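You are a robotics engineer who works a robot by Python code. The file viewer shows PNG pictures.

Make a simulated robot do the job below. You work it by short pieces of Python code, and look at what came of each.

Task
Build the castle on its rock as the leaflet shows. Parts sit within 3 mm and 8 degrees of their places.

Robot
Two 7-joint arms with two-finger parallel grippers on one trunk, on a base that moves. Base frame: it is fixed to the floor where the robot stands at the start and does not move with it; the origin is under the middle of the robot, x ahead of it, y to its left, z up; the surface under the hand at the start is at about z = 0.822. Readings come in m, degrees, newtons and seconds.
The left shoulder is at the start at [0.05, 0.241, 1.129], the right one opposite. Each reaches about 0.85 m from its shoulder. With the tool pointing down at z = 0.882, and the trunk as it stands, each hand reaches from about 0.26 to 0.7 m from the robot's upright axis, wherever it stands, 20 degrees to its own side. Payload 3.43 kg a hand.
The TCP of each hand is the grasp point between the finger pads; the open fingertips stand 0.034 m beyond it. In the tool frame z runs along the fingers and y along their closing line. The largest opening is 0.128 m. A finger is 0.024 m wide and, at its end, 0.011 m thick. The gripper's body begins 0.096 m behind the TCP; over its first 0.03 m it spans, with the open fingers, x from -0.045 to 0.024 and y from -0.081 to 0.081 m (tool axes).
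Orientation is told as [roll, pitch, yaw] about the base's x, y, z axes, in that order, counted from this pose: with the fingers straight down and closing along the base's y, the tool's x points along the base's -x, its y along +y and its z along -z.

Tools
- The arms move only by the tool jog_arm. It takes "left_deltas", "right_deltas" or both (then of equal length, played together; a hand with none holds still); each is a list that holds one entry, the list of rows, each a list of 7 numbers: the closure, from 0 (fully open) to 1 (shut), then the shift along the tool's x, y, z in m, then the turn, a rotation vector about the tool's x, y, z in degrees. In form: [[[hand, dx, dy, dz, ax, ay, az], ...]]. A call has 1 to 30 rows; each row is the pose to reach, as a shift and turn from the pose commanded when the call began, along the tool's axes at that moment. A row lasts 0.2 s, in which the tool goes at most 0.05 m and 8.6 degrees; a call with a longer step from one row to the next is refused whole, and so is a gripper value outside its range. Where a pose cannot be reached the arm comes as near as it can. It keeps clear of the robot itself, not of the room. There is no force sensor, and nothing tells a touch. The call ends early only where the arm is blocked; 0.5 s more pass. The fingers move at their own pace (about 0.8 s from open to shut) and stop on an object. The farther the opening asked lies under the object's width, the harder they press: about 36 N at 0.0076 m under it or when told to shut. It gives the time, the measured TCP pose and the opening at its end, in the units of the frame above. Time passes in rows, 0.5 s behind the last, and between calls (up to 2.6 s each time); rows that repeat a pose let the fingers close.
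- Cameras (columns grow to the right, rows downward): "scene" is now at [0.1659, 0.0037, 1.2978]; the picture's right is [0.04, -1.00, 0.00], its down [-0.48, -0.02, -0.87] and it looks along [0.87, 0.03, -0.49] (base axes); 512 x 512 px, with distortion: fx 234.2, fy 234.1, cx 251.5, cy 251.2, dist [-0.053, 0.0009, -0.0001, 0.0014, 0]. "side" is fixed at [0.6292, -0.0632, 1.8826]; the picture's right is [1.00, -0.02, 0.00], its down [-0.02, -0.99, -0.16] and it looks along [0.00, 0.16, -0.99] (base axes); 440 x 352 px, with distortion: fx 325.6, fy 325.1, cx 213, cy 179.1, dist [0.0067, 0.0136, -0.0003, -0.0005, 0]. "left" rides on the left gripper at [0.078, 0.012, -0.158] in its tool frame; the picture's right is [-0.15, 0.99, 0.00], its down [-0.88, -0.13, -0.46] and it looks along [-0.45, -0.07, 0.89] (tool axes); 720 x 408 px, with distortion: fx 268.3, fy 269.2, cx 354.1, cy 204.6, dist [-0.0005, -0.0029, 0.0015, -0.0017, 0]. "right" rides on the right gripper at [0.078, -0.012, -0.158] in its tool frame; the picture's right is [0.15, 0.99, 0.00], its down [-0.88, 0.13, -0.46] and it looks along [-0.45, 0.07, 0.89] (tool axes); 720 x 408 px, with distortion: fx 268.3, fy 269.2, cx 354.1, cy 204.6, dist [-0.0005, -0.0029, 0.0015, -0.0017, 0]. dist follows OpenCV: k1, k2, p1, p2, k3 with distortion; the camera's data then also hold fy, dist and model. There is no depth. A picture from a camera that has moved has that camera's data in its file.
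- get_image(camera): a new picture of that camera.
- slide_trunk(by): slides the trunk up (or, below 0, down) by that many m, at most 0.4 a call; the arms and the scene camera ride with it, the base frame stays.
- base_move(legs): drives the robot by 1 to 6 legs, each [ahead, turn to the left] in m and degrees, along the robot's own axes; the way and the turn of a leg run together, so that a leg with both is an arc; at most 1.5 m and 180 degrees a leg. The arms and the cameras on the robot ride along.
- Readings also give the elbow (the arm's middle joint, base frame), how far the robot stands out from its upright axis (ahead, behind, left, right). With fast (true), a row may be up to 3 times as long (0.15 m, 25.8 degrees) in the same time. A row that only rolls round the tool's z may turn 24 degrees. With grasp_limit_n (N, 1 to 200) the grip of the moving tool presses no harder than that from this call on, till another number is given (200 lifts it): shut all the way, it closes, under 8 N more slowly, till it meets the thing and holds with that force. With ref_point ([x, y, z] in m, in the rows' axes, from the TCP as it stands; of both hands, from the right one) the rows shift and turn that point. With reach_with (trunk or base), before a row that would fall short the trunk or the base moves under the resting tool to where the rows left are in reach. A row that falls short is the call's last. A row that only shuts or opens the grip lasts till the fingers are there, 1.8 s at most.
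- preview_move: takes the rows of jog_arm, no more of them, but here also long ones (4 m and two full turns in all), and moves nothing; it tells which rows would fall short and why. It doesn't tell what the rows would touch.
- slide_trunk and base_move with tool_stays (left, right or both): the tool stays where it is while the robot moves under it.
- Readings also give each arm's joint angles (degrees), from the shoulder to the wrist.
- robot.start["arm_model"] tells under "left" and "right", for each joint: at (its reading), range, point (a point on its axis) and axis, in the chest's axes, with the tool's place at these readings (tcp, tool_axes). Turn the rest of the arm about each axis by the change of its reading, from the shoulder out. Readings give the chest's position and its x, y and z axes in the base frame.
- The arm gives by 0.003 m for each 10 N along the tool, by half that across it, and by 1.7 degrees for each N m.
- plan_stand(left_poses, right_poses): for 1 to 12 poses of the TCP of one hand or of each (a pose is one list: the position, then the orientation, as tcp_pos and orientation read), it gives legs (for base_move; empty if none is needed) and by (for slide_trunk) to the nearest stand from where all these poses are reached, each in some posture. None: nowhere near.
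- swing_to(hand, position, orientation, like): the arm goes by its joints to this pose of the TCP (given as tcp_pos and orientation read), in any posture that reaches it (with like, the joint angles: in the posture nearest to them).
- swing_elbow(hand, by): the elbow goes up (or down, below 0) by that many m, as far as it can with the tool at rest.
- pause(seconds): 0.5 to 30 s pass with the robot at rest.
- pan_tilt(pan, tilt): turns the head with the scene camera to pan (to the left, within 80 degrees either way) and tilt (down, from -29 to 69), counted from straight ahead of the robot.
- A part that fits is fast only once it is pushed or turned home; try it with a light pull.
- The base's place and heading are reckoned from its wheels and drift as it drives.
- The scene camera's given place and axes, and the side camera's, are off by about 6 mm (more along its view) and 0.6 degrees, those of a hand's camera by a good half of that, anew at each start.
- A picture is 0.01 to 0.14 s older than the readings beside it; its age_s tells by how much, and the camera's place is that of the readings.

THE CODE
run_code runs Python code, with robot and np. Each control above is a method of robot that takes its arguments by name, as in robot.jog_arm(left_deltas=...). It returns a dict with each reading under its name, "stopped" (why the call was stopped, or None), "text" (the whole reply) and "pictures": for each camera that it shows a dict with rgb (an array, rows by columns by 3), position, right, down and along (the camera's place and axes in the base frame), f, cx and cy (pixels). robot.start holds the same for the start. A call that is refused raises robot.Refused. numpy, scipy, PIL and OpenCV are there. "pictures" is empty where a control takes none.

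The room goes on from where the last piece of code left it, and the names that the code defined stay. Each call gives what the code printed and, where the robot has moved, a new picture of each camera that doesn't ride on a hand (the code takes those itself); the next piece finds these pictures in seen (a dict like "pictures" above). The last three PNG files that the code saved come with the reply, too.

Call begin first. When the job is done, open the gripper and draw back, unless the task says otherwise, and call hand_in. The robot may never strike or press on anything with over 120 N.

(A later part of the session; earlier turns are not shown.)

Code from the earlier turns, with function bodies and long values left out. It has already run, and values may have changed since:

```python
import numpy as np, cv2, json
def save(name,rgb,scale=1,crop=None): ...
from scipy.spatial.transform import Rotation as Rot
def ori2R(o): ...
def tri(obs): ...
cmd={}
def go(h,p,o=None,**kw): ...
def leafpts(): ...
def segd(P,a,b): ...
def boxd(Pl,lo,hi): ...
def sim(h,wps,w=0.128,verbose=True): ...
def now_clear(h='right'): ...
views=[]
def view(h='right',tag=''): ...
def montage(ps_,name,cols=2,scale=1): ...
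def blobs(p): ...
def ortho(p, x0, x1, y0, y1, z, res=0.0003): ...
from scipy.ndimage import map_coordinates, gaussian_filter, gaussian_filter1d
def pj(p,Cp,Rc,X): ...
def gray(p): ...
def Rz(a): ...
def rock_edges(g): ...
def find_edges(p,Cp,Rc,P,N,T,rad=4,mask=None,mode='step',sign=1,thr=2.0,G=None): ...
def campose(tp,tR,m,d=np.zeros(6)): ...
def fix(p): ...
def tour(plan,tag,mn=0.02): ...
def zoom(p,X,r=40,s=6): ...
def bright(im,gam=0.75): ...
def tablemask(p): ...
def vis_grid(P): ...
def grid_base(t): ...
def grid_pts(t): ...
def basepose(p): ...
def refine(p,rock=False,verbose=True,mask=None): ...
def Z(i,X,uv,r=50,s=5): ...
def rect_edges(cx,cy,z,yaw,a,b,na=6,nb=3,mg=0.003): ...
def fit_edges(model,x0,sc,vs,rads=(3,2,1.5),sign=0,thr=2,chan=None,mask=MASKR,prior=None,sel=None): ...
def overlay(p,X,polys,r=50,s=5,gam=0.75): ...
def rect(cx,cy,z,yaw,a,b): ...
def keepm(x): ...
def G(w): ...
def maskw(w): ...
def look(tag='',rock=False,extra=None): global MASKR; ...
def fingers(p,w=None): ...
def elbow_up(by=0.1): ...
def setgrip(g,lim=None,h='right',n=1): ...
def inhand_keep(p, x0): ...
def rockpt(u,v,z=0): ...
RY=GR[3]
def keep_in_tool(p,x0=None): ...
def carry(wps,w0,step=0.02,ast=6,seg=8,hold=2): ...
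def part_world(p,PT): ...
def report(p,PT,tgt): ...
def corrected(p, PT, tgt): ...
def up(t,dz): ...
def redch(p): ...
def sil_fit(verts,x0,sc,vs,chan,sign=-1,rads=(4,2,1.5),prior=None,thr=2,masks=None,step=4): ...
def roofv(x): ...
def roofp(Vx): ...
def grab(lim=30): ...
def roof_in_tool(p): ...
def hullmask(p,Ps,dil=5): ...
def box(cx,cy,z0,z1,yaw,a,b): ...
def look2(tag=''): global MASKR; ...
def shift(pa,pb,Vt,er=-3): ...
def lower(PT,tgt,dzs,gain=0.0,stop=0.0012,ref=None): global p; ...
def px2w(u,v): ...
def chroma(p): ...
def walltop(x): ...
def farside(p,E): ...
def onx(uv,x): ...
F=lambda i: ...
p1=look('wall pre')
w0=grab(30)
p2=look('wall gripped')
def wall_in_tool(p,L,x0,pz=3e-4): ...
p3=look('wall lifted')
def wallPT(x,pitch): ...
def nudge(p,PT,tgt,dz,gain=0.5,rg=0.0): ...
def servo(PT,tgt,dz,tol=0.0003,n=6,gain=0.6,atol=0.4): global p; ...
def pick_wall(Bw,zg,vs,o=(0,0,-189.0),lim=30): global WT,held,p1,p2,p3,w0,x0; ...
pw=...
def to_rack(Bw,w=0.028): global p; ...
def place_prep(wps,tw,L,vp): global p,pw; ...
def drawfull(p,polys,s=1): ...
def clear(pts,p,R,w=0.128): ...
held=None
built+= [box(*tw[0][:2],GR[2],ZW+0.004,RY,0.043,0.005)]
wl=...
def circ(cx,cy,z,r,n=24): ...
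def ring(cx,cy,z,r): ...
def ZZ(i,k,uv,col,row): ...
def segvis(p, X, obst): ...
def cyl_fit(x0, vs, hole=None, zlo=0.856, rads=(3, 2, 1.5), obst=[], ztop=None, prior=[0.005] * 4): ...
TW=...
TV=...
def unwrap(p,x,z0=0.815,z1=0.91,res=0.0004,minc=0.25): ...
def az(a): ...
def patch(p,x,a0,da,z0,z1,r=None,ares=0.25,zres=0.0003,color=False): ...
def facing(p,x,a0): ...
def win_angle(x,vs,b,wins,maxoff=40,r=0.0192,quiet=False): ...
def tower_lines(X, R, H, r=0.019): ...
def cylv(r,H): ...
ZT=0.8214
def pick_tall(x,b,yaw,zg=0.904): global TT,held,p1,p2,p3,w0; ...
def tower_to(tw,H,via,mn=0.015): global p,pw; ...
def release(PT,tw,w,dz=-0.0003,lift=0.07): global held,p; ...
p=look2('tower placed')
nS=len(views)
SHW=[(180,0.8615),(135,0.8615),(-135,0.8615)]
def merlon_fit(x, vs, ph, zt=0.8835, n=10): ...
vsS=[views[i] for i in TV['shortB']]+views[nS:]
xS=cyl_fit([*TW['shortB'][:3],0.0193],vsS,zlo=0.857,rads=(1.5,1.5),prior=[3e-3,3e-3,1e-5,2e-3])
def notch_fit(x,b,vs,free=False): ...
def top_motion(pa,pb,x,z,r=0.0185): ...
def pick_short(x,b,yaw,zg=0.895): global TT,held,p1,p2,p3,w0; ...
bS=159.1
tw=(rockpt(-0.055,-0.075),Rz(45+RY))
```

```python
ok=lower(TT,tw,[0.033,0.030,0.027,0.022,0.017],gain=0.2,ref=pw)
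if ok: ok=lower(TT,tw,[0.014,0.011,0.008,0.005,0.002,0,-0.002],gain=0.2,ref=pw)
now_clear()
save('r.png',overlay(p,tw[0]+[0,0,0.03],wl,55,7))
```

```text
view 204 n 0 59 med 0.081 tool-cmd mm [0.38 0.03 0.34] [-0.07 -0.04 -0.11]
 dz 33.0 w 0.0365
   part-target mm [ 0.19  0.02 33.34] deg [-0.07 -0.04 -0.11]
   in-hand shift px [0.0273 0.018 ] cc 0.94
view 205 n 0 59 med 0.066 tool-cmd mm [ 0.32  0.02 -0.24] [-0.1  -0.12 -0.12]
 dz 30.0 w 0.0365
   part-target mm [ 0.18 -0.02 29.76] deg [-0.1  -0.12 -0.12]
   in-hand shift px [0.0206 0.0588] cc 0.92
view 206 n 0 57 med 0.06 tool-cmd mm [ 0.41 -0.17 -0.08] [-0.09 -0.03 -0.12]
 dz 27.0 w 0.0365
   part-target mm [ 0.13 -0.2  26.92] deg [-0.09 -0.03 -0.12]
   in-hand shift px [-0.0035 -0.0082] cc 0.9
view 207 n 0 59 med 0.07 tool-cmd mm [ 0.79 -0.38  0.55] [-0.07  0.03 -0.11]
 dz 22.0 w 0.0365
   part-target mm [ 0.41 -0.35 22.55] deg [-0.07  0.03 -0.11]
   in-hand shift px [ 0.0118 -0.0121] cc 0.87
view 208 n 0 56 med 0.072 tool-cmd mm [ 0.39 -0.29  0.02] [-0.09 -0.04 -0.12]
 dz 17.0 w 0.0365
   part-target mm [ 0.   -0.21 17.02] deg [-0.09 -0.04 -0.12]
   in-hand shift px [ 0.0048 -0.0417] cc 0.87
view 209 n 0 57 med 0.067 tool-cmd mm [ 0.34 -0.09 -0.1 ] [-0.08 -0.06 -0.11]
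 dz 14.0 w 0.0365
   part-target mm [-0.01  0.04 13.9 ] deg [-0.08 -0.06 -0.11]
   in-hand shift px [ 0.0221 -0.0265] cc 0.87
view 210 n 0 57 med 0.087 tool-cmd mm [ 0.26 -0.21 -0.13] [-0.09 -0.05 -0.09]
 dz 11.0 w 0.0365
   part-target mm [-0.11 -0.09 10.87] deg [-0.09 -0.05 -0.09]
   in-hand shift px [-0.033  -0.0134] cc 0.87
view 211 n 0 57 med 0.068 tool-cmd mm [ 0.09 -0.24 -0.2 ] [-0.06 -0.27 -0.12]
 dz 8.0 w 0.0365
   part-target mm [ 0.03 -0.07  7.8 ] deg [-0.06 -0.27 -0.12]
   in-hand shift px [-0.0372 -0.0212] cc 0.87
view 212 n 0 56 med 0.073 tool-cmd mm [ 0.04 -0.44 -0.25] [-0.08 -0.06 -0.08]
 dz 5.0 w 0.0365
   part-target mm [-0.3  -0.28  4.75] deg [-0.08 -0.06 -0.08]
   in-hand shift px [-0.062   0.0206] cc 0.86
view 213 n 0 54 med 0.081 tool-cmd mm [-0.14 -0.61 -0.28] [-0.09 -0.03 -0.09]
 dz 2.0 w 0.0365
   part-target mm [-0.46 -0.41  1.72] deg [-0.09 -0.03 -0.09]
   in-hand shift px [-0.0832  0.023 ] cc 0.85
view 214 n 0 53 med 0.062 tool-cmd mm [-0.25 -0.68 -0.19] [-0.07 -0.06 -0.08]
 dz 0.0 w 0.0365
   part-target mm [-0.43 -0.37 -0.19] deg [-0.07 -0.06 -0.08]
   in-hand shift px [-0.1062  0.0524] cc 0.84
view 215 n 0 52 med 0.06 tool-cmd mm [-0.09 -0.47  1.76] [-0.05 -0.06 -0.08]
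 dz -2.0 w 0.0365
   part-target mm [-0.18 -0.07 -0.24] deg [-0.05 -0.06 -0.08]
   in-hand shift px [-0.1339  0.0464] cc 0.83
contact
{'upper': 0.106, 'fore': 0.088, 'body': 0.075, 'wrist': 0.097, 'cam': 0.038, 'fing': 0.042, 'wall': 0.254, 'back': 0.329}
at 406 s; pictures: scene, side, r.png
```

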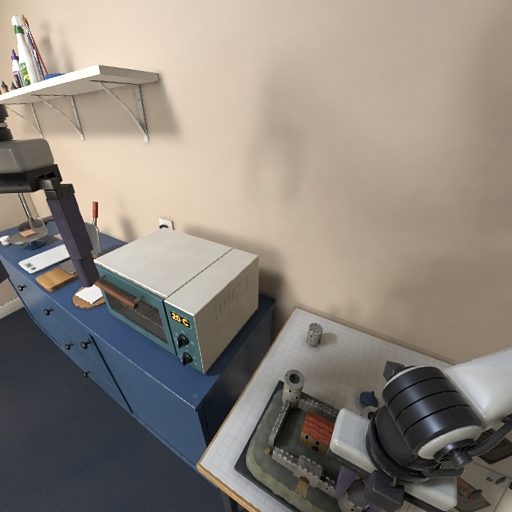

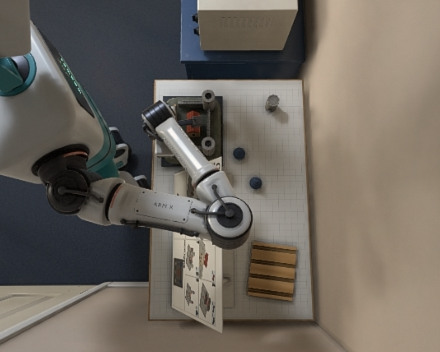

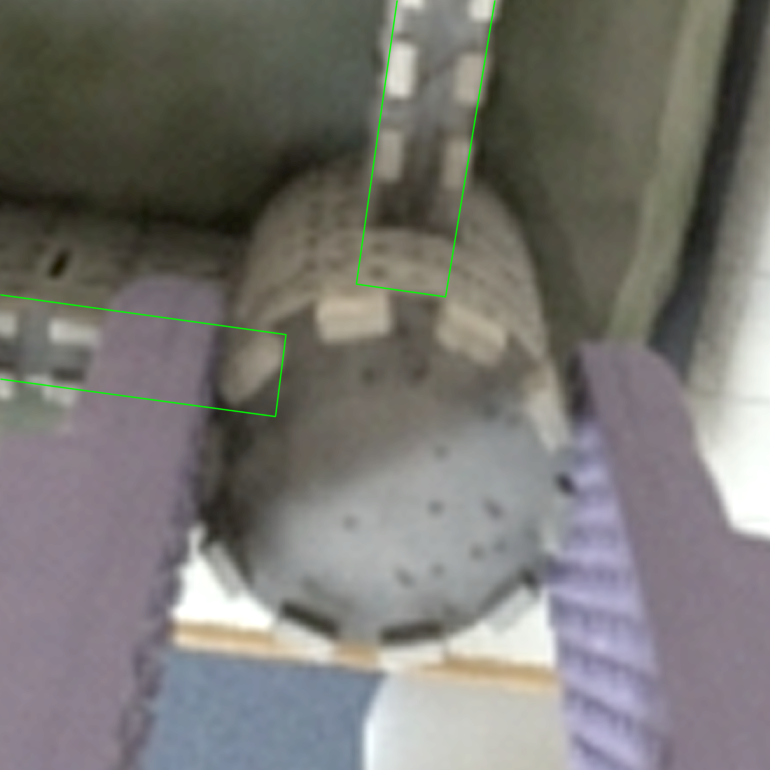

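```python
release(TT,tw,0.05,lift=0.045)
built.append(cylv(0.02,0.06)+tw[0])
go('right',(0.525,0.22,1.02),None,step=0.02,hold=0,quiet=True)
xS=TW['shortA']; nS=len(views)
plan=[((0.60,0.263,1.03),(0,0,-140),0),((0.72,0.30,1.02),(0,0,-70),0),(np.r_[xS[:2],0.95]+az(130)*0.05,(0,0,-60),1),(np.r_[xS[:2],0.95]+az(-140)*0.06,(0,0,30),1),(np.r_[xS[:2],0.95]+az(163)*0.05,(0,0,-17),1),(np.r_[xS[:2],0.94],(0,0,-17),1)]
for p_,o,t_ in plan:
    m_,e=sim('right',[(p_,o)],w=0.064)
    if m_<0.015 or e>0.001: print('skip'); continue
    go('right',p_,o,hold=2,g=G(0.064),quiet=True)
    if t_: look('shortA')
now_clear()
vsS=[views[i] for i in TV['shortA']+(56,57)]+views[nS:]
xS=cyl_fit([*TW['shortA'][:3],0.0193],vsS,zlo=0.857,rads=(1.5,1.5),prior=[3e-3,3e-3,1e-5,2e-3])
bS=win_angle(xS,vsS,-62,SHW)
notch_fit(xS,bS,[views[i] for i in (19,20,nS+1)])
montage([overlay(q,(*xS[:2],0.85),tower_lines(np.r_[xS[:2],ZT],Rz(bS),0.06),40,5) for q in views[nS:]+[views[19],views[20],views[56],views[10]]],'m.png',cols=4)
```

```text
view 216 n 0 53 med 0.065 tool-cmd mm [-0.1  -0.47  0.09] [-0.06 -0.06 -0.1 ]
   part-target mm [-0.13 -0.04 -0.21] deg [-0.06 -0.06 -0.1 ]
right t=407.7 pos [0.5092 0.1891 0.9352] ori [  0.1  -0.1 178.2] w 0.0493 err mm [-1.  -1.4  0.3] deg [-0.1 -0.  -0. ] q [98.3, 46.1, -114.2, 141.5, -100.7, 74.3, 126.8] elb [0.6617, -0.0538, 1.2563]
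right t=408.8 pos [0.51   0.19   0.9799] ori [  0.1   0.  178.2] w 0.0493 err mm [-0.2 -0.5 -0. ] deg [-0.1 -0.1 -0. ] q [104.0, 47.7, -108.1, 142.9, -90.3, 78.0, 125.0] elb [0.6544, -0.0675, 1.2774]
sim q [ 106.   41. -101.  118.  -80.   84.   65.] err 0.0 elb [ 0.6578 -0.0306  1.2949] {'upper': 0.139, 'fore': 0.137, 'body': 0.09, 'wrist': 0.136, 'cam': 0.117, 'fing': 0.072, 'wall': 0.264, 'back': 0.241}
sim q [100.  35. -99.  90. -82.  86. -27.] err 0.0 elb [0.6655 0.0047 1.2724] {'upper': 0.119, 'fore': 0.124, 'body': 0.084, 'wrist': 0.138, 'cam': 0.173, 'fing': 0.113, 'wall': 0.282, 'back': 0.155}
sim q [  89.   12. -100.   46.  -84.   82.  -57.] err 0.0 elb [0.6484 0.1257 1.2233] {'upper': 0.074, 'fore': 0.079, 'body': 0.138, 'wrist': 0.172, 'cam': 0.225, 'fing': 0.175, 'wall': 0.334, 'back': 0.07}
view 217 n 0 105 med 0.027 tool-cmd mm [-0.51  0.39  0.05] [-0.13  0.06 -0.23]
sim q [  90.   30.  -99.   71.  -87.   82. -140.] err 0.0 elb [0.668  0.0323 1.2278] {'upper': 0.073, 'fore': 0.077, 'body': 0.179, 'wrist': 0.175, 'cam': 0.112, 'fing': 0.207, 'wall': 0.342, 'back': 0.072}
view 218 n 0 279 med 0.03 tool-cmd mm [ 0.19 -0.26  0.15] [-0.03  0.18  0.14]
sim q [ 90.  20. -99.  59. -85.  82. -94.] err 0.0 elb [0.6602 0.0879 1.2268] {'upper': 0.077, 'fore': 0.078, 'body': 0.18, 'wrist': 0.181, 'cam': 0.135, 'fing': 0.207, 'wall': 0.356, 'back': 0.101}
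view 219 n 0 320 med 0.072 tool-cmd mm [-0.69 -0.24 -0.88] [-0.03  0.28 -0.01]
sim q [  88.   16.  -98.   44.  -85.   82. -106.] err 0.0 elb [0.6552 0.1049 1.2153] {'upper': 0.065, 'fore': 0.068, 'body': 0.209, 'wrist': 0.229, 'cam': 0.231, 'fing': 0.234, 'wall': 0.404, 'back': 0.056}
view 220 n 0 359 med 0.067 tool-cmd mm [ 0.29 -0.84 -0.34] [0.04 0.41 0.14]
{'upper': 0.064, 'fore': 0.067, 'body': 0.216, 'wrist': 0.234, 'cam': 0.231, 'fing': 0.243, 'wall': 0.417, 'back': 0.055}
cyl [0.8346 0.3432 0.877  0.0192] [5, 10, 10, 3, 10, 10, 10, 10, 10, 10, 0, 8, 9, 10, 3, 5, 8, 10, 10] 0.258
[[5.0, -135.0, 18.1, -64.2], [8.0, -135.0, 16.0, -63.7], [10.0, -135.0, 25.3, -63.8], [14.0, -135.0, 38.6, -63.7], [32.0, -135.0, 17.3, -63.9], [76.0, -135.0, 17.5, -64.2], [147.0, -135.0, 16.6, -63.6], [56.0, -135.0, 9.0, -64.3], [217.0, 180.0, 10.4, -64.9], [217.0, -135.0, -34.6, -63.7], [219.0, -135.0, 4.8, -63.8], [220.0, -135.0, 8.4, -64.1]]
bisector median -63.84757573606838
fit [  0.8346   0.3432 -63.059   16.5794] n [10, 10, 0] med 0.077
at 421 s; pictures: scene, side, m.png
```

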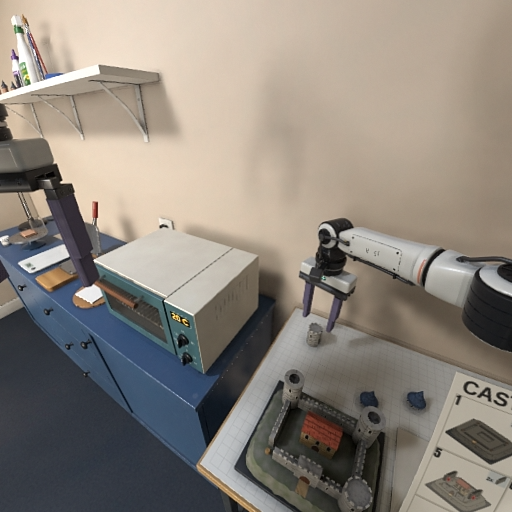

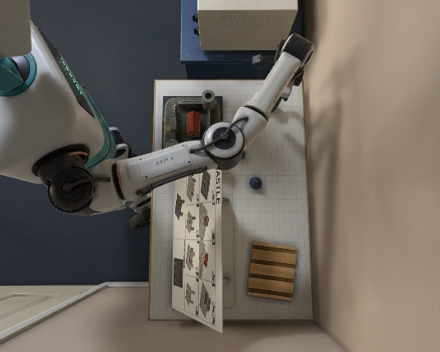

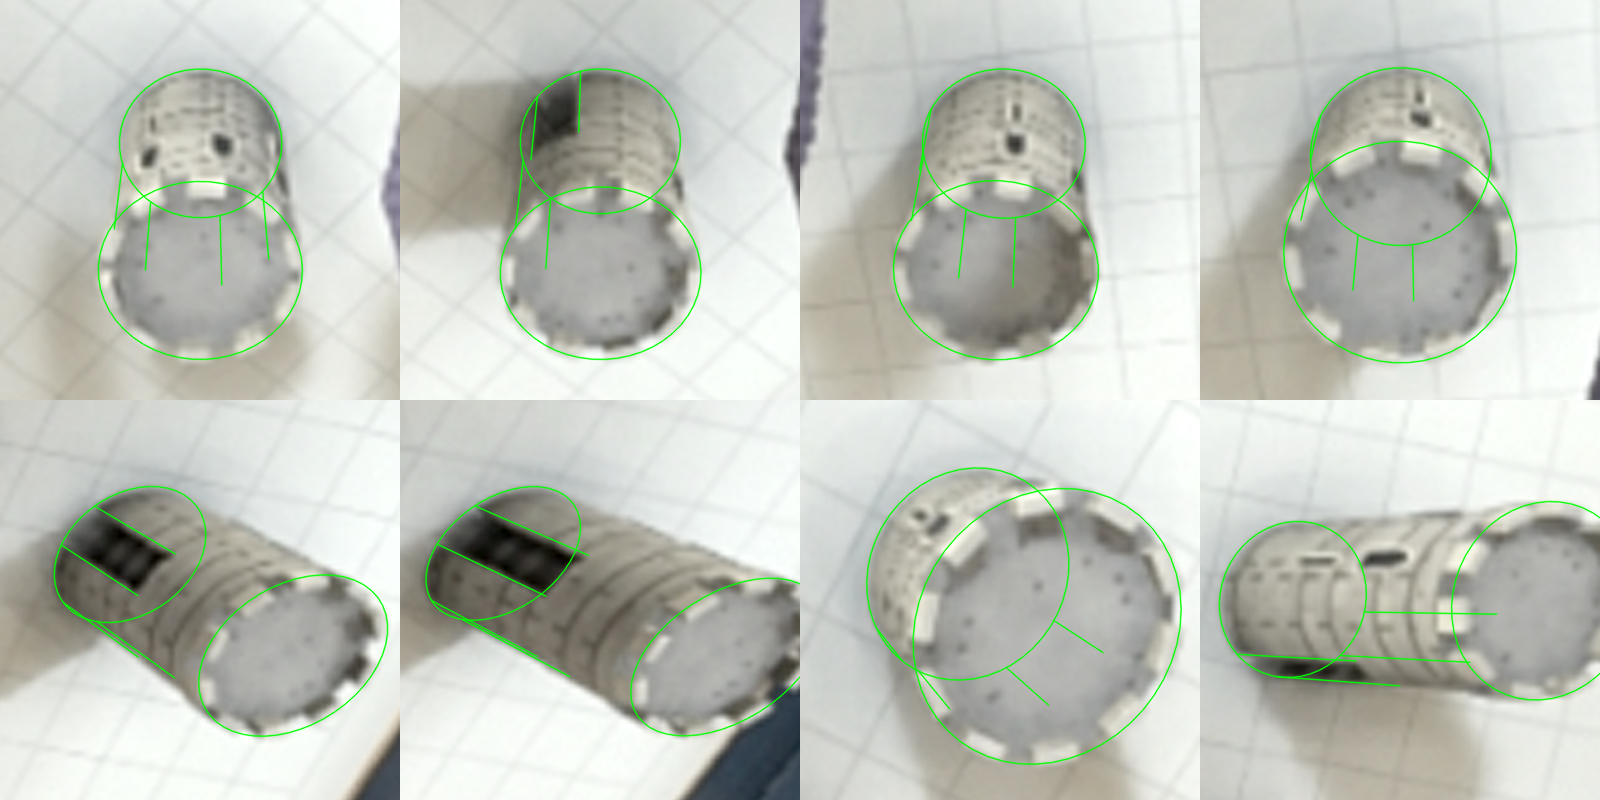

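```python
bS=-63.7
elbow_up(0.06)
sim('right',[((xS[0],xS[1],0.895),(0,0,bS+45))],w=0.058)
pick_short(xS,bS,bS+45)
tw=(rockpt(-0.055,0.075),Rz(-45+RY))
if 0.035<w0<0.04:
    tower_to(tw,0.06,lambda cp,cR:[((xS[0],xS[1],0.96),None),((0.74,0.33,1.04),cR),((cp[0],cp[1],1.04),cR)])
```

```text
right t=422.5 pos [0.8345 0.3429 0.9402] ori [ -0.2   0.1 -16.9] w 0.064 err mm [ 0.1 -0.2  0.2] deg [-0.2  0.2  0.1] q [100.5, 9.0, -139.4, 43.5, -45.3, 68.4, -113.1] elb [0.6431, 0.1356, 1.2705]
{'upper': 0.125, 'fore': 0.122, 'body': 0.217, 'wrist': 0.234, 'cam': 0.231, 'fing': 0.244, 'wall': 0.445, 'back': 0.055}
sim q [  95.    8. -140.   40.  -46.   65. -112.] err 0.0 elb [0.6406 0.1428 1.2433] {'upper': 0.097, 'fore': 0.094, 'body': 0.217, 'wrist': 0.234, 'cam': 0.233, 'fing': 0.252, 'wall': 0.448, 'back': 0.054}
right t=424.5 pos [0.8333 0.3449 0.8942] ori [ -0.2   0.2 -18.7] w 0.0577 err mm [-1.3  1.7 -0.8] deg [-0.1  0.3  0. ] q [93.3, 9.1, -133.7, 39.3, -52.0, 67.3, -111.0] elb [0.6458, 0.1354, 1.2384]
{'upper': 0.089, 'fore': 0.087, 'body': 0.221, 'wrist': 0.236, 'cam': 0.236, 'fing': 0.26, 'wall': 0.447, 'back': 0.055}
view 221 n 0 276 med 0.053 tool-cmd mm [-0.3   0.12 -0.83] [0.04 0.33 0.  ]
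right t=426.9 pos [0.8334 0.3449 0.8943] ori [ -0.2   0.2 -18.7] w 0.0365 err mm [-1.2  1.7 -0.7] deg [-0.1  0.3  0. ] q [93.3, 9.1, -133.7, 39.4, -52.0, 67.2, -110.9] elb [0.6458, 0.1354, 1.2384]
view 222 n 0 291 med 0.057 tool-cmd mm [-0.3   0.17 -0.52] [0.08 0.29 0.01]
   top moved mm [-0.0778  0.0086] turned -0.6 cc 0.83
TT [-0.6429 -0.0634 73.0801] -64.302765
right t=427.9 pos [0.8337 0.3438 0.9063] ori [ -0.2   0.2 -18.7] w 0.0365 err mm [-0.9  0.6 -0.7] deg [-0.1  0.3  0. ] q [94.0, 10.3, -130.3, 40.7, -55.4, 69.0, -109.8] elb [0.6448, 0.1318, 1.2404]
view 223 n 0 311 med 0.062 tool-cmd mm [-0.42  0.19 -0.41] [0.07 0.32 0.03]
   in-hand shift px [-0.0171 -0.0102] cc 0.99
sim q [ 125.    9. -127.  115.  -65.   52.  -64.] err 0.0 elb [0.601  0.1136 1.3988] {'upper': 0.109, 'fore': 0.107, 'body': 0.158, 'wrist': 0.205, 'cam': 0.199, 'fing': 0.179, 'wall': 0.364, 'back': 0.054}
sim q [ 119.    6. -131.  114.  -72.   46.  -60.] err 0.0 elb [0.6072 0.1368 1.3723] {'upper': 0.109, 'fore': 0.107, 'body': 0.158, 'wrist': 0.2, 'cam': 0.199, 'fing': 0.172, 'wall': 0.364, 'back': 0.054}
right t=434.1 pos [0.5135 0.3409 0.9836] ori [-0.3  0.6 -1.1] w 0.0365 err mm [-0.1  0.9 -1.1] deg [-0.3  0.3 -0.1] q [120.3, 12.2, -122.3, 115.1, -69.1, 56.8, -61.8] elb [0.6139, 0.1041, 1.3771]
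{'upper': 0.21, 'fore': 0.197, 'body': 0.176, 'wrist': 0.213, 'cam': 0.251, 'fing': 0.191, 'wall': 0.415, 'back': 0.38}
view 224 n 0 39 med 0.069 tool-cmd mm [-0.13 -0.   -1.07] [-0.08  0.33 -0.02]
   in-hand shift px [ 0.1258 -0.0741] cc 0.85
   part-target mm [-0.55 -0.1  48.93] deg [-0.08  0.33 -0.02]
view 225 n 0 36 med 0.083 tool-cmd mm [ 0.3   0.23 -0.41] [ 0.17  0.03 -0.07]
   part-target mm [ 0.59  0.5  36.59] deg [ 0.2  -0.1  -0.06]
view 226 n 0 37 med 0.067 tool-cmd mm [ 0.36  0.39 -0.32] [ 0.16  0.03 -0.04]
   part-target mm [ 0.3   0.36 36.68] deg [ 0.19 -0.1  -0.04]
True
at 435 s; pictures: scene, side, m.png, r.png
```

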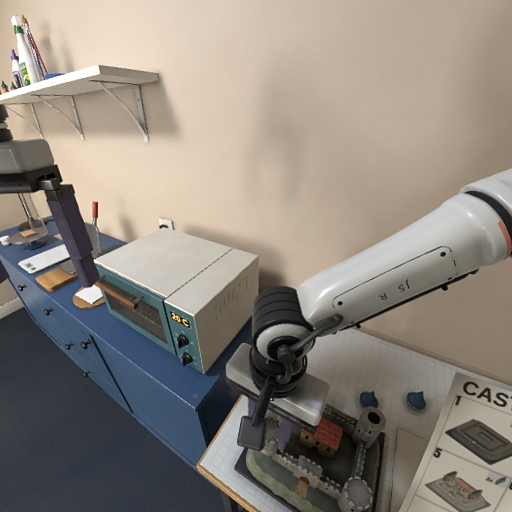

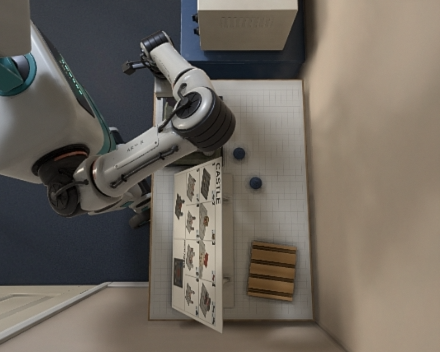

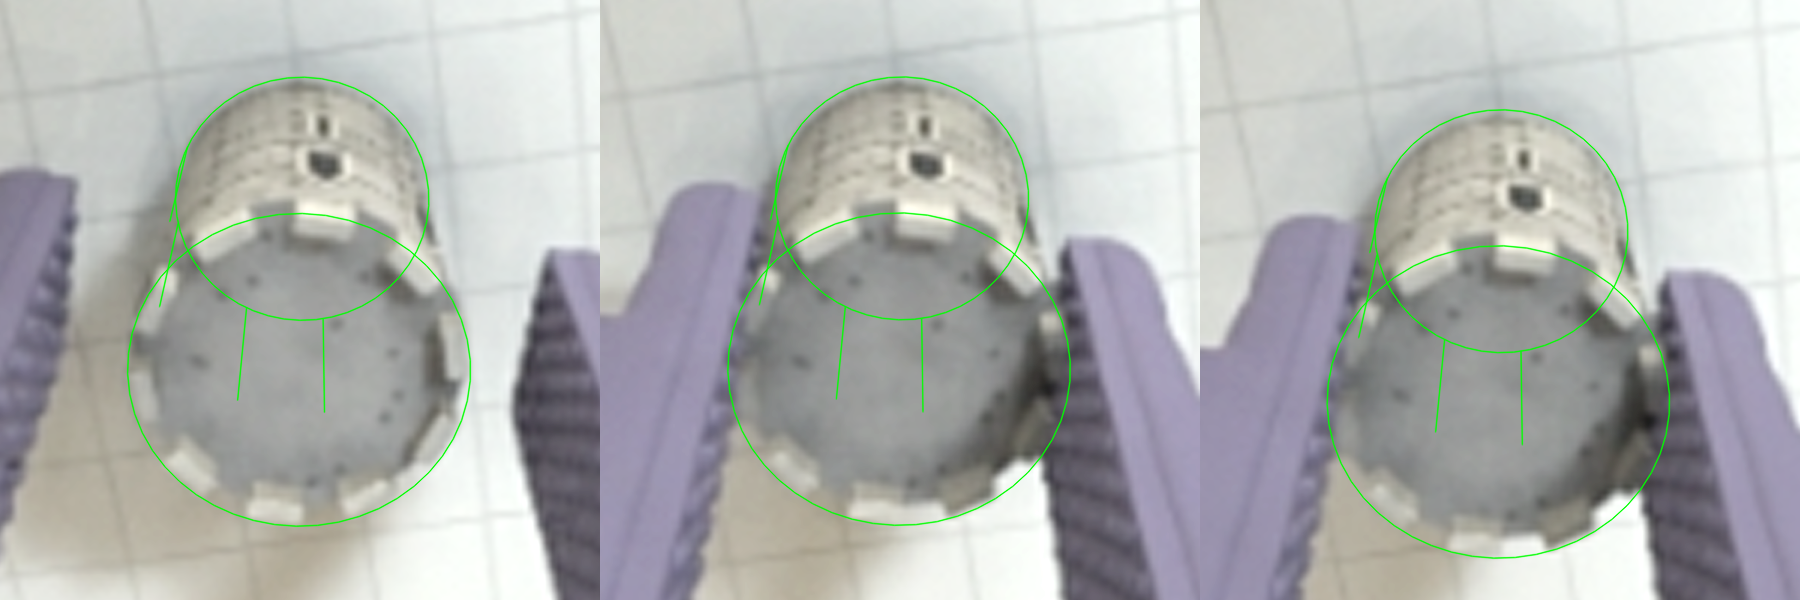

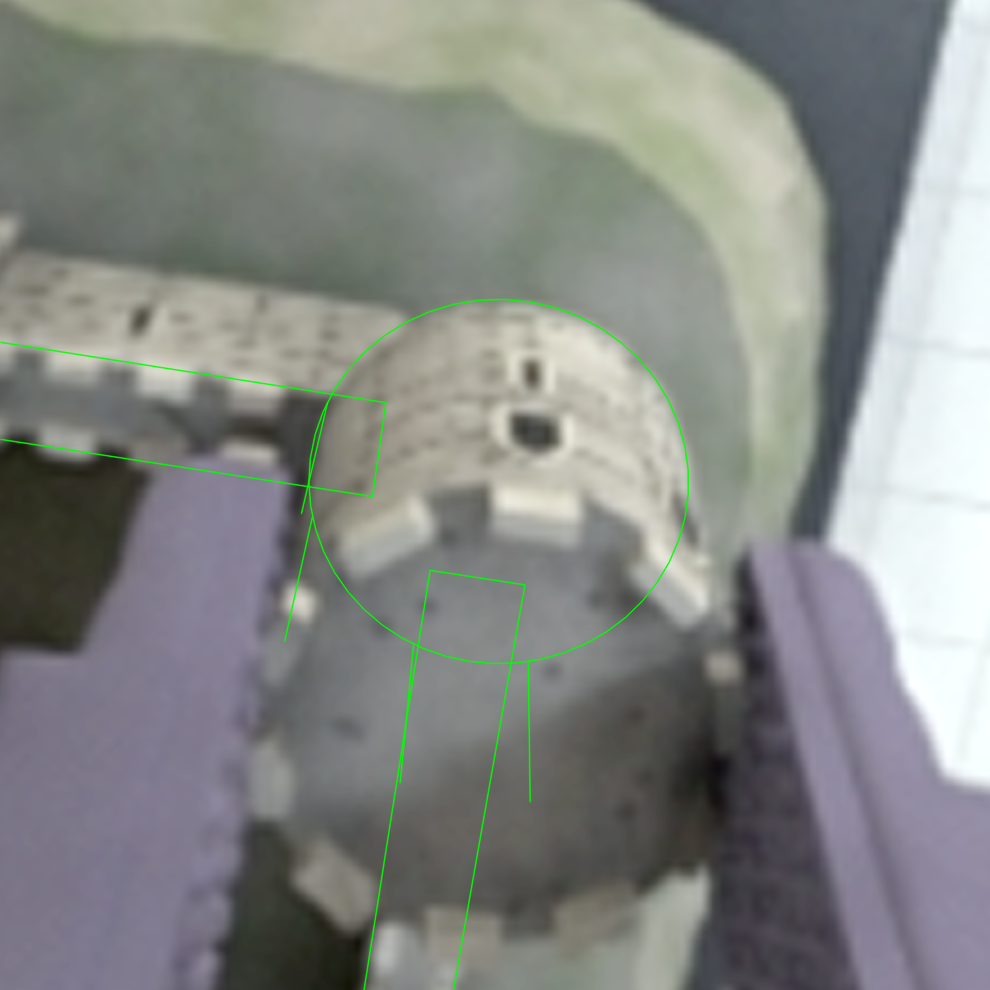

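```python
X_,R_=part_world(p,TT); p['mask']=np.zeros_like(p['mask'])
print('expected',-45+RY); win_angle(X_,[p],-45+RY,[(-135,X_[2]+0.8615-ZT)])
ok=lower(TT,tw,[0.033,0.030,0.027,0.022,0.017],gain=0.25,ref=pw)
if ok: ok=lower(TT,tw,[0.014,0.011,0.008,0.005,0.002,0,-0.002],gain=0.2,ref=pw)
now_clear()
save('r.png',overlay(p,tw[0]+[0,0,0.03],wl,55,7))
```

```text
expected -46.61868749807794
[[226.0, -135.0, 8.7, -46.5]]
bisector median -46.454934275213446
view 227 n 0 37 med 0.072 tool-cmd mm [-0.06  0.08 -0.56] [ 0.12  0.04 -0.05]
 dz 33.0 w 0.0365
   part-target mm [-0.21 -0.1  32.44] deg [ 0.15 -0.09 -0.04]
   in-hand shift px [-0.0133  0.016 ] cc 0.99
view 228 n 0 36 med 0.076 tool-cmd mm [-0.11  0.07 -0.51] [ 0.14  0.06 -0.06]
 dz 30.0 w 0.0365
   part-target mm [-0.24 -0.05 29.49] deg [ 0.17 -0.07 -0.06]
   in-hand shift px [0.0068 0.0218] cc 0.99
view 229 n 0 36 med 0.064 tool-cmd mm [-0.45  0.07  0.06] [ 0.13  0.11 -0.06]
 dz 27.0 w 0.0365
   part-target mm [-0.58 -0.07 27.06] deg [ 0.16 -0.02 -0.06]
   in-hand shift px [0.0096 0.0138] cc 0.98
view 230 n 0 37 med 0.063 tool-cmd mm [-0.37  0.22 -0.5 ] [ 0.1   0.06 -0.04]
 dz 22.0 w 0.0365
   part-target mm [-0.29  0.07 21.5 ] deg [ 0.13 -0.07 -0.03]
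   in-hand shift px [0.0039 0.0035] cc 0.98
view 231 n 0 35 med 0.052 tool-cmd mm [-0.49  0.04 -0.36] [ 0.14  0.02 -0.03]
 dz 17.0 w 0.0365
   part-target mm [-0.28 -0.07 16.64] deg [ 0.17 -0.11 -0.02]
   in-hand shift px [ 0.0153 -0.0105] cc 0.97
view 232 n 0 34 med 0.058 tool-cmd mm [-0.4   0.09 -0.2 ] [ 0.08  0.07 -0.04]
 dz 14.0 w 0.0365
   part-target mm [-0.2  -0.09 13.8 ] deg [ 0.11 -0.06 -0.03]
   in-hand shift px [ 0.0076 -0.0057] cc 0.96
view 233 n 0 34 med 0.053 tool-cmd mm [-0.51 -0.07 -0.18] [ 0.13  0.06 -0.03]
 dz 11.0 w 0.0365
   part-target mm [-0.26 -0.17 10.82] deg [ 0.16 -0.07 -0.03]
   in-hand shift px [ 0.0108 -0.0074] cc 0.96
view 234 n 0 34 med 0.048 tool-cmd mm [-0.04  0.58 -0.25] [ 0.12  0.06 -0.03]
 dz 8.0 w 0.0365
   part-target mm [0.26 0.5  7.75] deg [ 0.15 -0.07 -0.03]
   in-hand shift px [ 0.0201 -0.0001] cc 0.96
view 235 n 0 31 med 0.046 tool-cmd mm [-0.31  0.58 -0.11] [ 0.12  0.05 -0.01]
 dz 5.0 w 0.0365
   part-target mm [-0.04  0.41  4.89] deg [ 0.15 -0.08 -0.01]
   in-hand shift px [ 0.0428 -0.0194] cc 0.96
view 236 n 0 32 med 0.04 tool-cmd mm [-0.23 -0.08 -0.01] [ 0.15  0.09 -0.07]
 dz 2.0 w 0.0365
   part-target mm [-0.01 -0.3   1.99] deg [ 0.18 -0.04 -0.06]
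   in-hand shift px [0.0446 0.0217] cc 0.96
view 237 n 0 33 med 0.055 tool-cmd mm [-0.09 -0.3  -0.11] [ 0.11  0.09 -0.06]
 dz 0.0 w 0.0365
   part-target mm [ 0.13 -0.51 -0.11] deg [ 0.14 -0.04 -0.05]
   in-hand shift px [0.0363 0.0103] cc 0.96
view 238 n 0 33 med 0.044 tool-cmd mm [-0.04 -0.18  1.55] [ 0.    0.1  -0.05]
 dz -2.0 w 0.0365
   part-target mm [ 0.15 -0.43 -0.45] deg [ 0.03 -0.03 -0.05]
   in-hand shift px [0.0472 0.0076] cc 0.96
contact
{'upper': 0.193, 'fore': 0.171, 'body': 0.164, 'wrist': 0.199, 'cam': 0.233, 'fing': 0.185, 'wall': 0.435, 'back': 0.381}
at 443 s; pictures: scene, side, r.png
```

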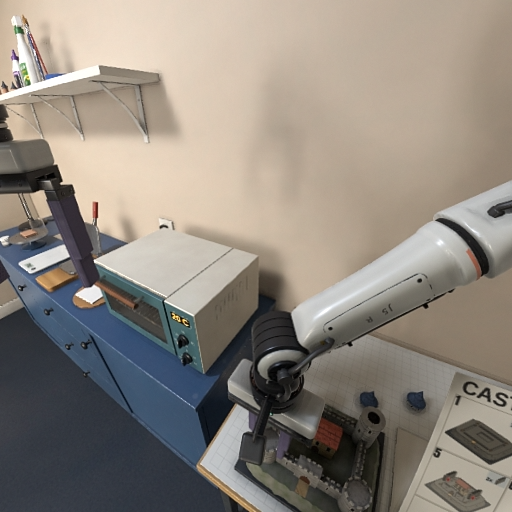

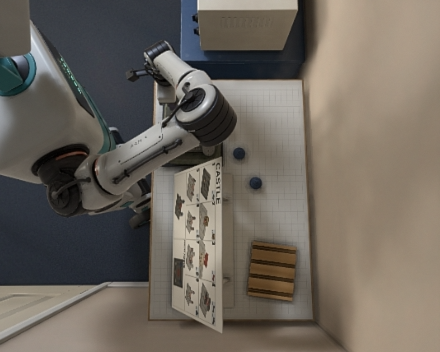

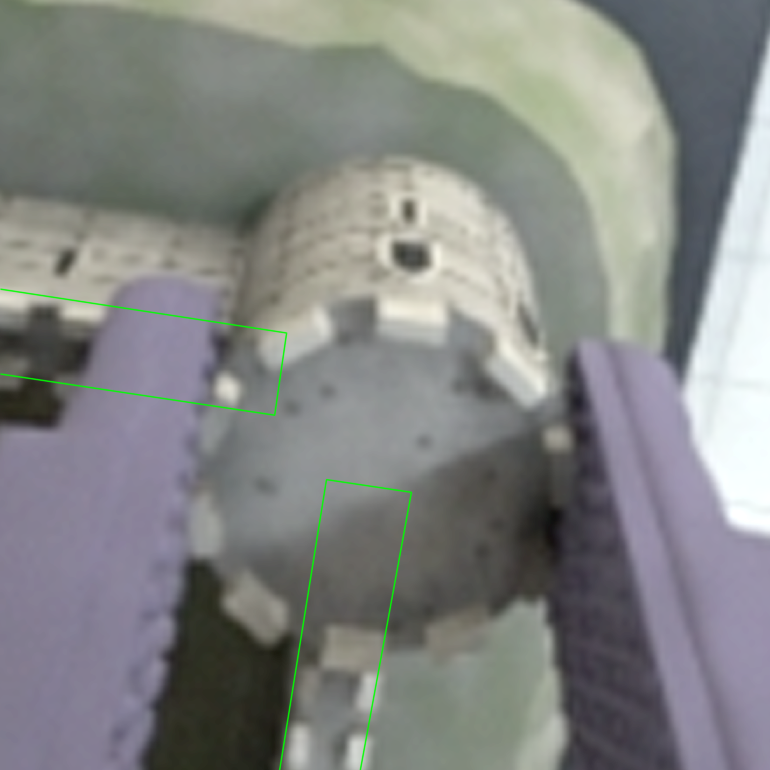

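```python
release(TT,tw,0.05,lift=0.09)
built.append(cylv(0.02,0.06)+tw[0])
nC=len(views)
plan=[((0.66,0.30,1.03),(0,0,-40),0),((0.76,0.26,0.97),(0,0,-90),1),((0.76,0.25,0.93),(0,-35,-90),1),((0.78,0.22,0.89),(0,-55,-90),1)]
# tilt: fingers point toward -y, camera further out on +y
def tilted(yaw,t): return ori2R((0,0,yaw))@Rot.from_euler('y',t,degrees=True).as_matrix()
print(tilted(-90,-30)[:,2])
plan=[((0.66,0.30,1.03),(0,0,-40),0),((0.76,0.26,0.97),(0,0,-90),1),((0.76,0.25,0.92),tilted(-90,-25),1)]
for p_,o,t_ in plan:
    m_,e=sim('right',[(p_,o)],w=0.08)
    if m_<0.015 or e>0.001: print('skip'); continue
    go('right',p_,o,hold=2,g=G(0.08),quiet=True)
    if t_: look('cones')
now_clear()
C1=(0.719,0.182,0.84); C2_=(0.769,0.082,0.84)
montage([bright(zoom(q,C1,40,5)) for q in views[nC:]+[views[2],views[9]]]+[bright(zoom(q,C2_,40,5)) for q in views[nC:]+[views[2],views[25]]],'m.png',cols=len(views)-nC+2)
save('r.png',views[-1]['rgb'],2)
```

```text
view 239 n 0 34 med 0.05 tool-cmd mm [-0.07 -0.45  0.03] [ 0.06  0.07 -0.04]
   part-target mm [ 0.1  -0.46 -0.28] deg [ 0.09 -0.07 -0.03]
right t=444.0 pos [0.5125 0.3406 0.935 ] ori [ 0.1  0.2 -1.1] w 0.0498 err mm [-1.2  0.7  0.6] deg [ 0.1  0.  -0.1] q [115.1, 9.2, -126.8, 114.3, -76.6, 51.7, -57.4] elb [0.6202, 0.1266, 1.3523]
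right t=445.8 pos [0.5144 0.3409 1.0232] ori [ 0.1  0.1 -1.1] w 0.0498 err mm [ 0.7  1.  -1.2] deg [ 0.1 -0.1 -0.1] q [123.9, 14.7, -118.1, 115.3, -64.8, 61.7, -63.7] elb [0.6123, 0.0892, 1.3953]
[ 0.    -0.5   -0.866]
sim q [ 125.   27. -129.  102.  -62.   65.  -53.] err 0.0 elb [0.629  0.0247 1.383 ] {'upper': 0.208, 'fore': 0.18, 'body': 0.11, 'wrist': 0.159, 'cam': 0.197, 'fing': 0.131, 'wall': 0.335, 'back': 0.215}
sim q [ 117.   29. -138.   87.  -61.   61.  -21.] err 0.0 elb [0.647  0.0181 1.3444] {'upper': 0.18, 'fore': 0.132, 'body': 0.096, 'wrist': 0.124, 'cam': 0.183, 'fing': 0.129, 'wall': 0.326, 'back': 0.127}
view 240 n 0 246 med 0.056 tool-cmd mm [ 0.45 -0.13 -0.89] [-0.2  -0.06 -0.06]
sim q [ 101.   15. -132.   67.  -70.   84.  -18.] err 0.0 elb [0.6519 0.1072 1.2751] {'upper': 0.124, 'fore': 0.105, 'body': 0.12, 'wrist': 0.138, 'cam': 0.203, 'fing': 0.155, 'wall': 0.344, 'back': 0.127}
view 241 n 0 233 med 0.049 tool-cmd mm [-0.2  -0.17 -0.15] [ 0.07 -0.21 -0.08]
{'upper': 0.111, 'fore': 0.094, 'body': 0.147, 'wrist': 0.173, 'cam': 0.237, 'fing': 0.171, 'wall': 0.406, 'back': 0.127}
at 451 s; pictures: scene, side, m.png, r.png
```

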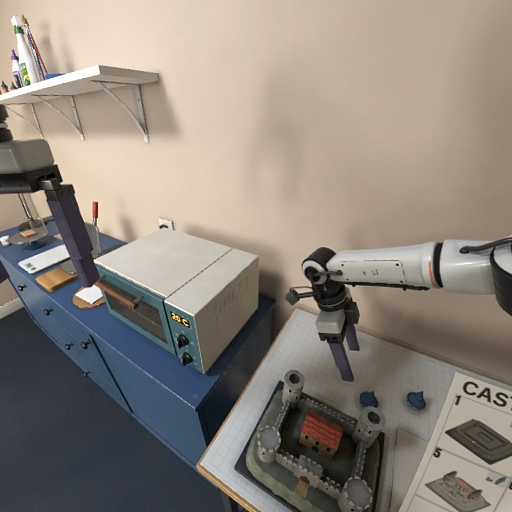

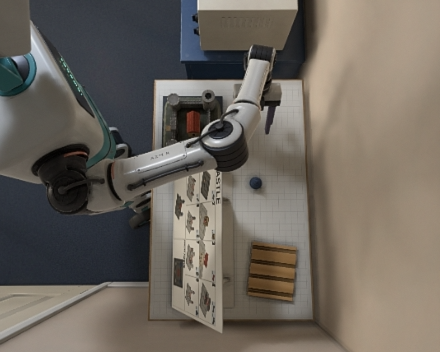

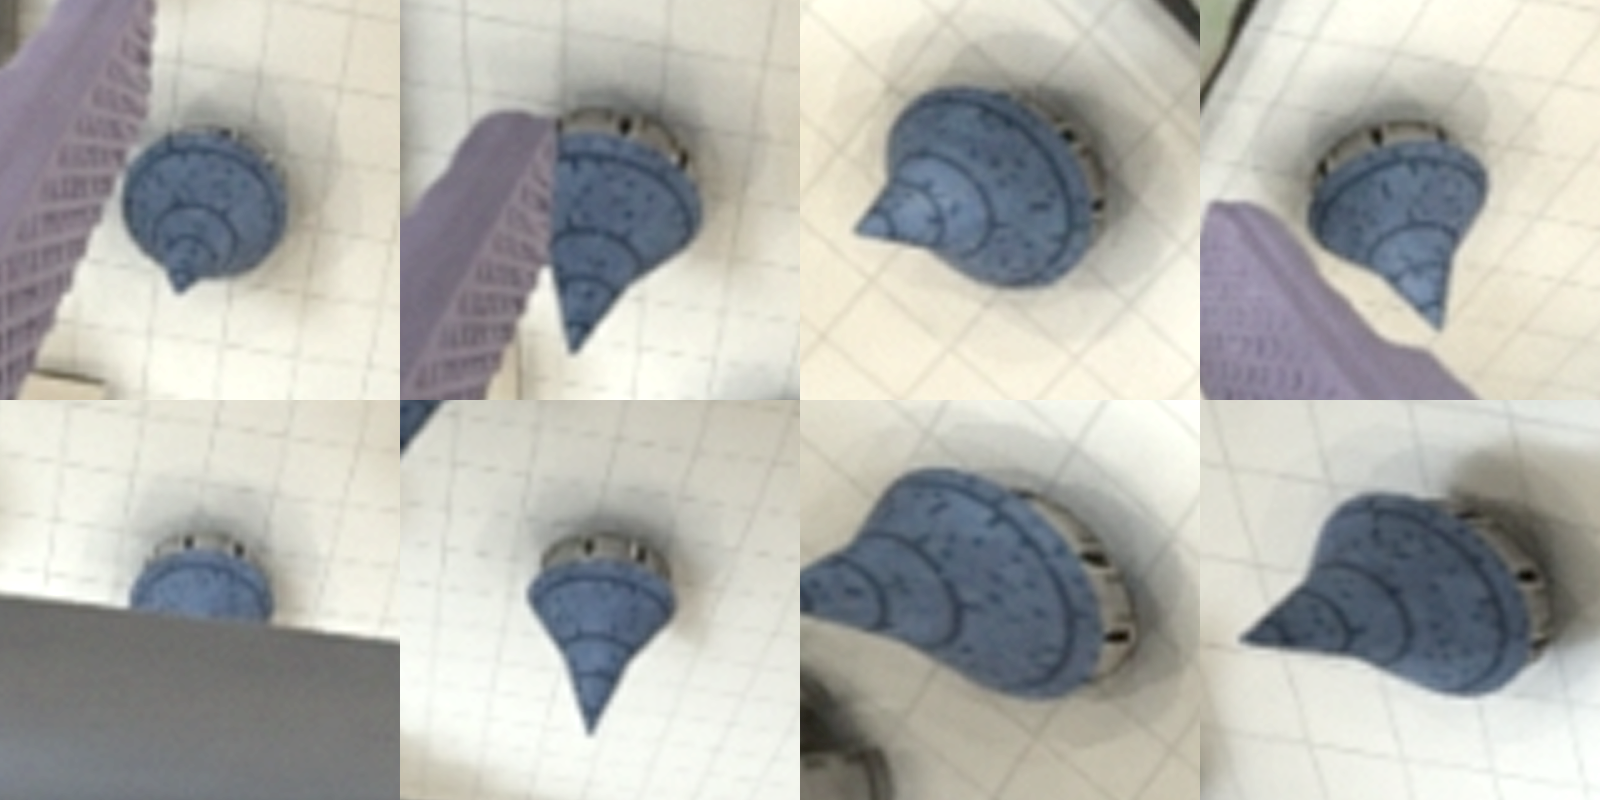

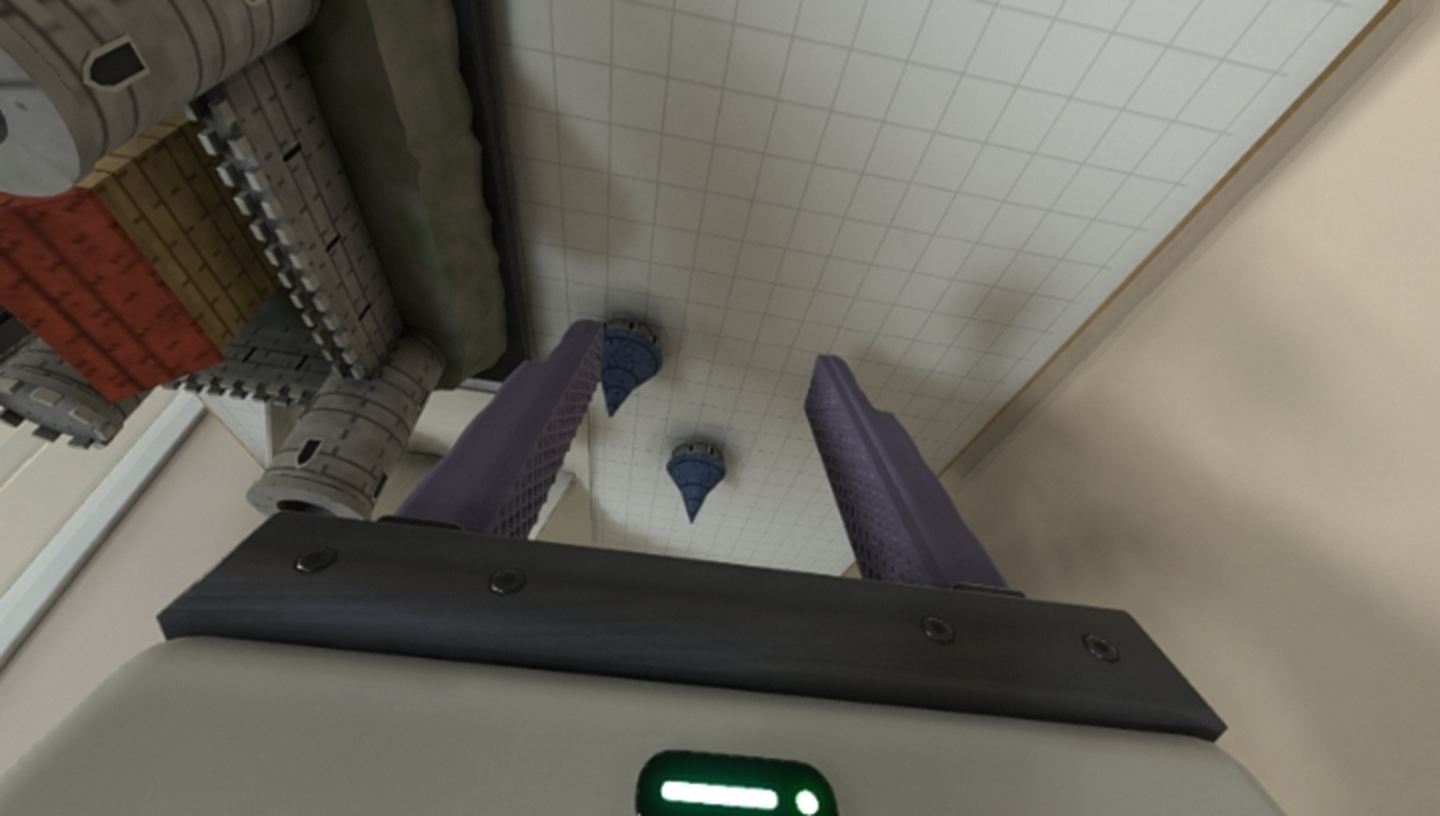

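```python
def bluech(p):
    im=p['rgb'].astype(float); return gaussian_filter(100*(im[...,2]-im[...,0])/(im.mean(2)+30),0.5)
def ZC(i,X,uv): return Z(i,X,uv,40,5)
t1=tri([ZC(nC,C1,(180,293)),ZC(nC+1,C1,(574-400,355)),ZC(2,C1,(854-800,233)),ZC(9,C1,(1439-1200,332))]); print(t1)
t2=tri([ZC(nC+1,C2_,(590-400,738-400)),ZC(25,C2_,(1240-1200,640-400))]); print(t2)
def rim_fit(x0,vs,rads=(4,2,1.5)):
    def sel(p,E):
        d=p['C'][:2]-np.array(x0[:2]); dist=np.linalg.norm(d); cs=(E[1][:,:2]@d)/dist
        ok=np.ones(len(cs),bool) if dist<0.05 else (cs>-0.3)
        uv=pj(p,p['C'],p['R'],E[0]); ins=(uv[:,0]>0)&(uv[:,0]<719)&(uv[:,1]>0)&(uv[:,1]<407)
        m_=np.zeros(len(cs),bool); m_[ins]=p['mask'][uv[ins,1].astype(int),uv[ins,0].astype(int)]==0
        return ok&m_
    return fit_edges(lambda y:circ(*y,32),x0,[1e-3]*4,vs,rads=rads,sign=-1,chan=bluech,mask=None,sel=sel,thr=2)
CV1=[views[i] for i in (2,3,6,9,15,17,18,19,20,23,32,55,76,155,171,nC,nC+1)]
CV2=[views[i] for i in (2,6,15,17,18,19,20,21,23,25,33,149,171,172,nC+1)]
R1=rim_fit([*t1[0][:2],0.842,0.0205],CV1); R2=rim_fit([*t2[0][:2],0.842,0.0205],CV2)
ims=[]
for q,R_ in [(views[2],R1),(views[9],R1),(views[nC+1],R1),(views[2],R2),(views[25],R2),(views[nC+1],R2)]:
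    ims.append(overlay(q,R_[:3],[ring(*R_),ring(R_[0],R_[1],0.829,0.018)],33,8))
montage(ims,'m.png',cols=3)
```

```text
(array([0.7203, 0.1789, 0.8776]), array([0.0003, 0.    , 0.0001, 0.0003]))
(array([0.7699, 0.078 , 0.878 ]), array([0., 0.]))
fit [0.72   0.179  0.8379 0.0199] n [19, 18, 19, 15, 19, 20, 19, 19, 19, 20, 19, 9, 12, 19, 19, 13, 12] med 0.16
fit [0.7697 0.0784 0.838  0.0198] n [20, 19, 19, 19, 19, 32, 19, 22, 19, 19, 19, 32, 19, 32, 19] med 0.127
at 451 s; pictures: m.png
```

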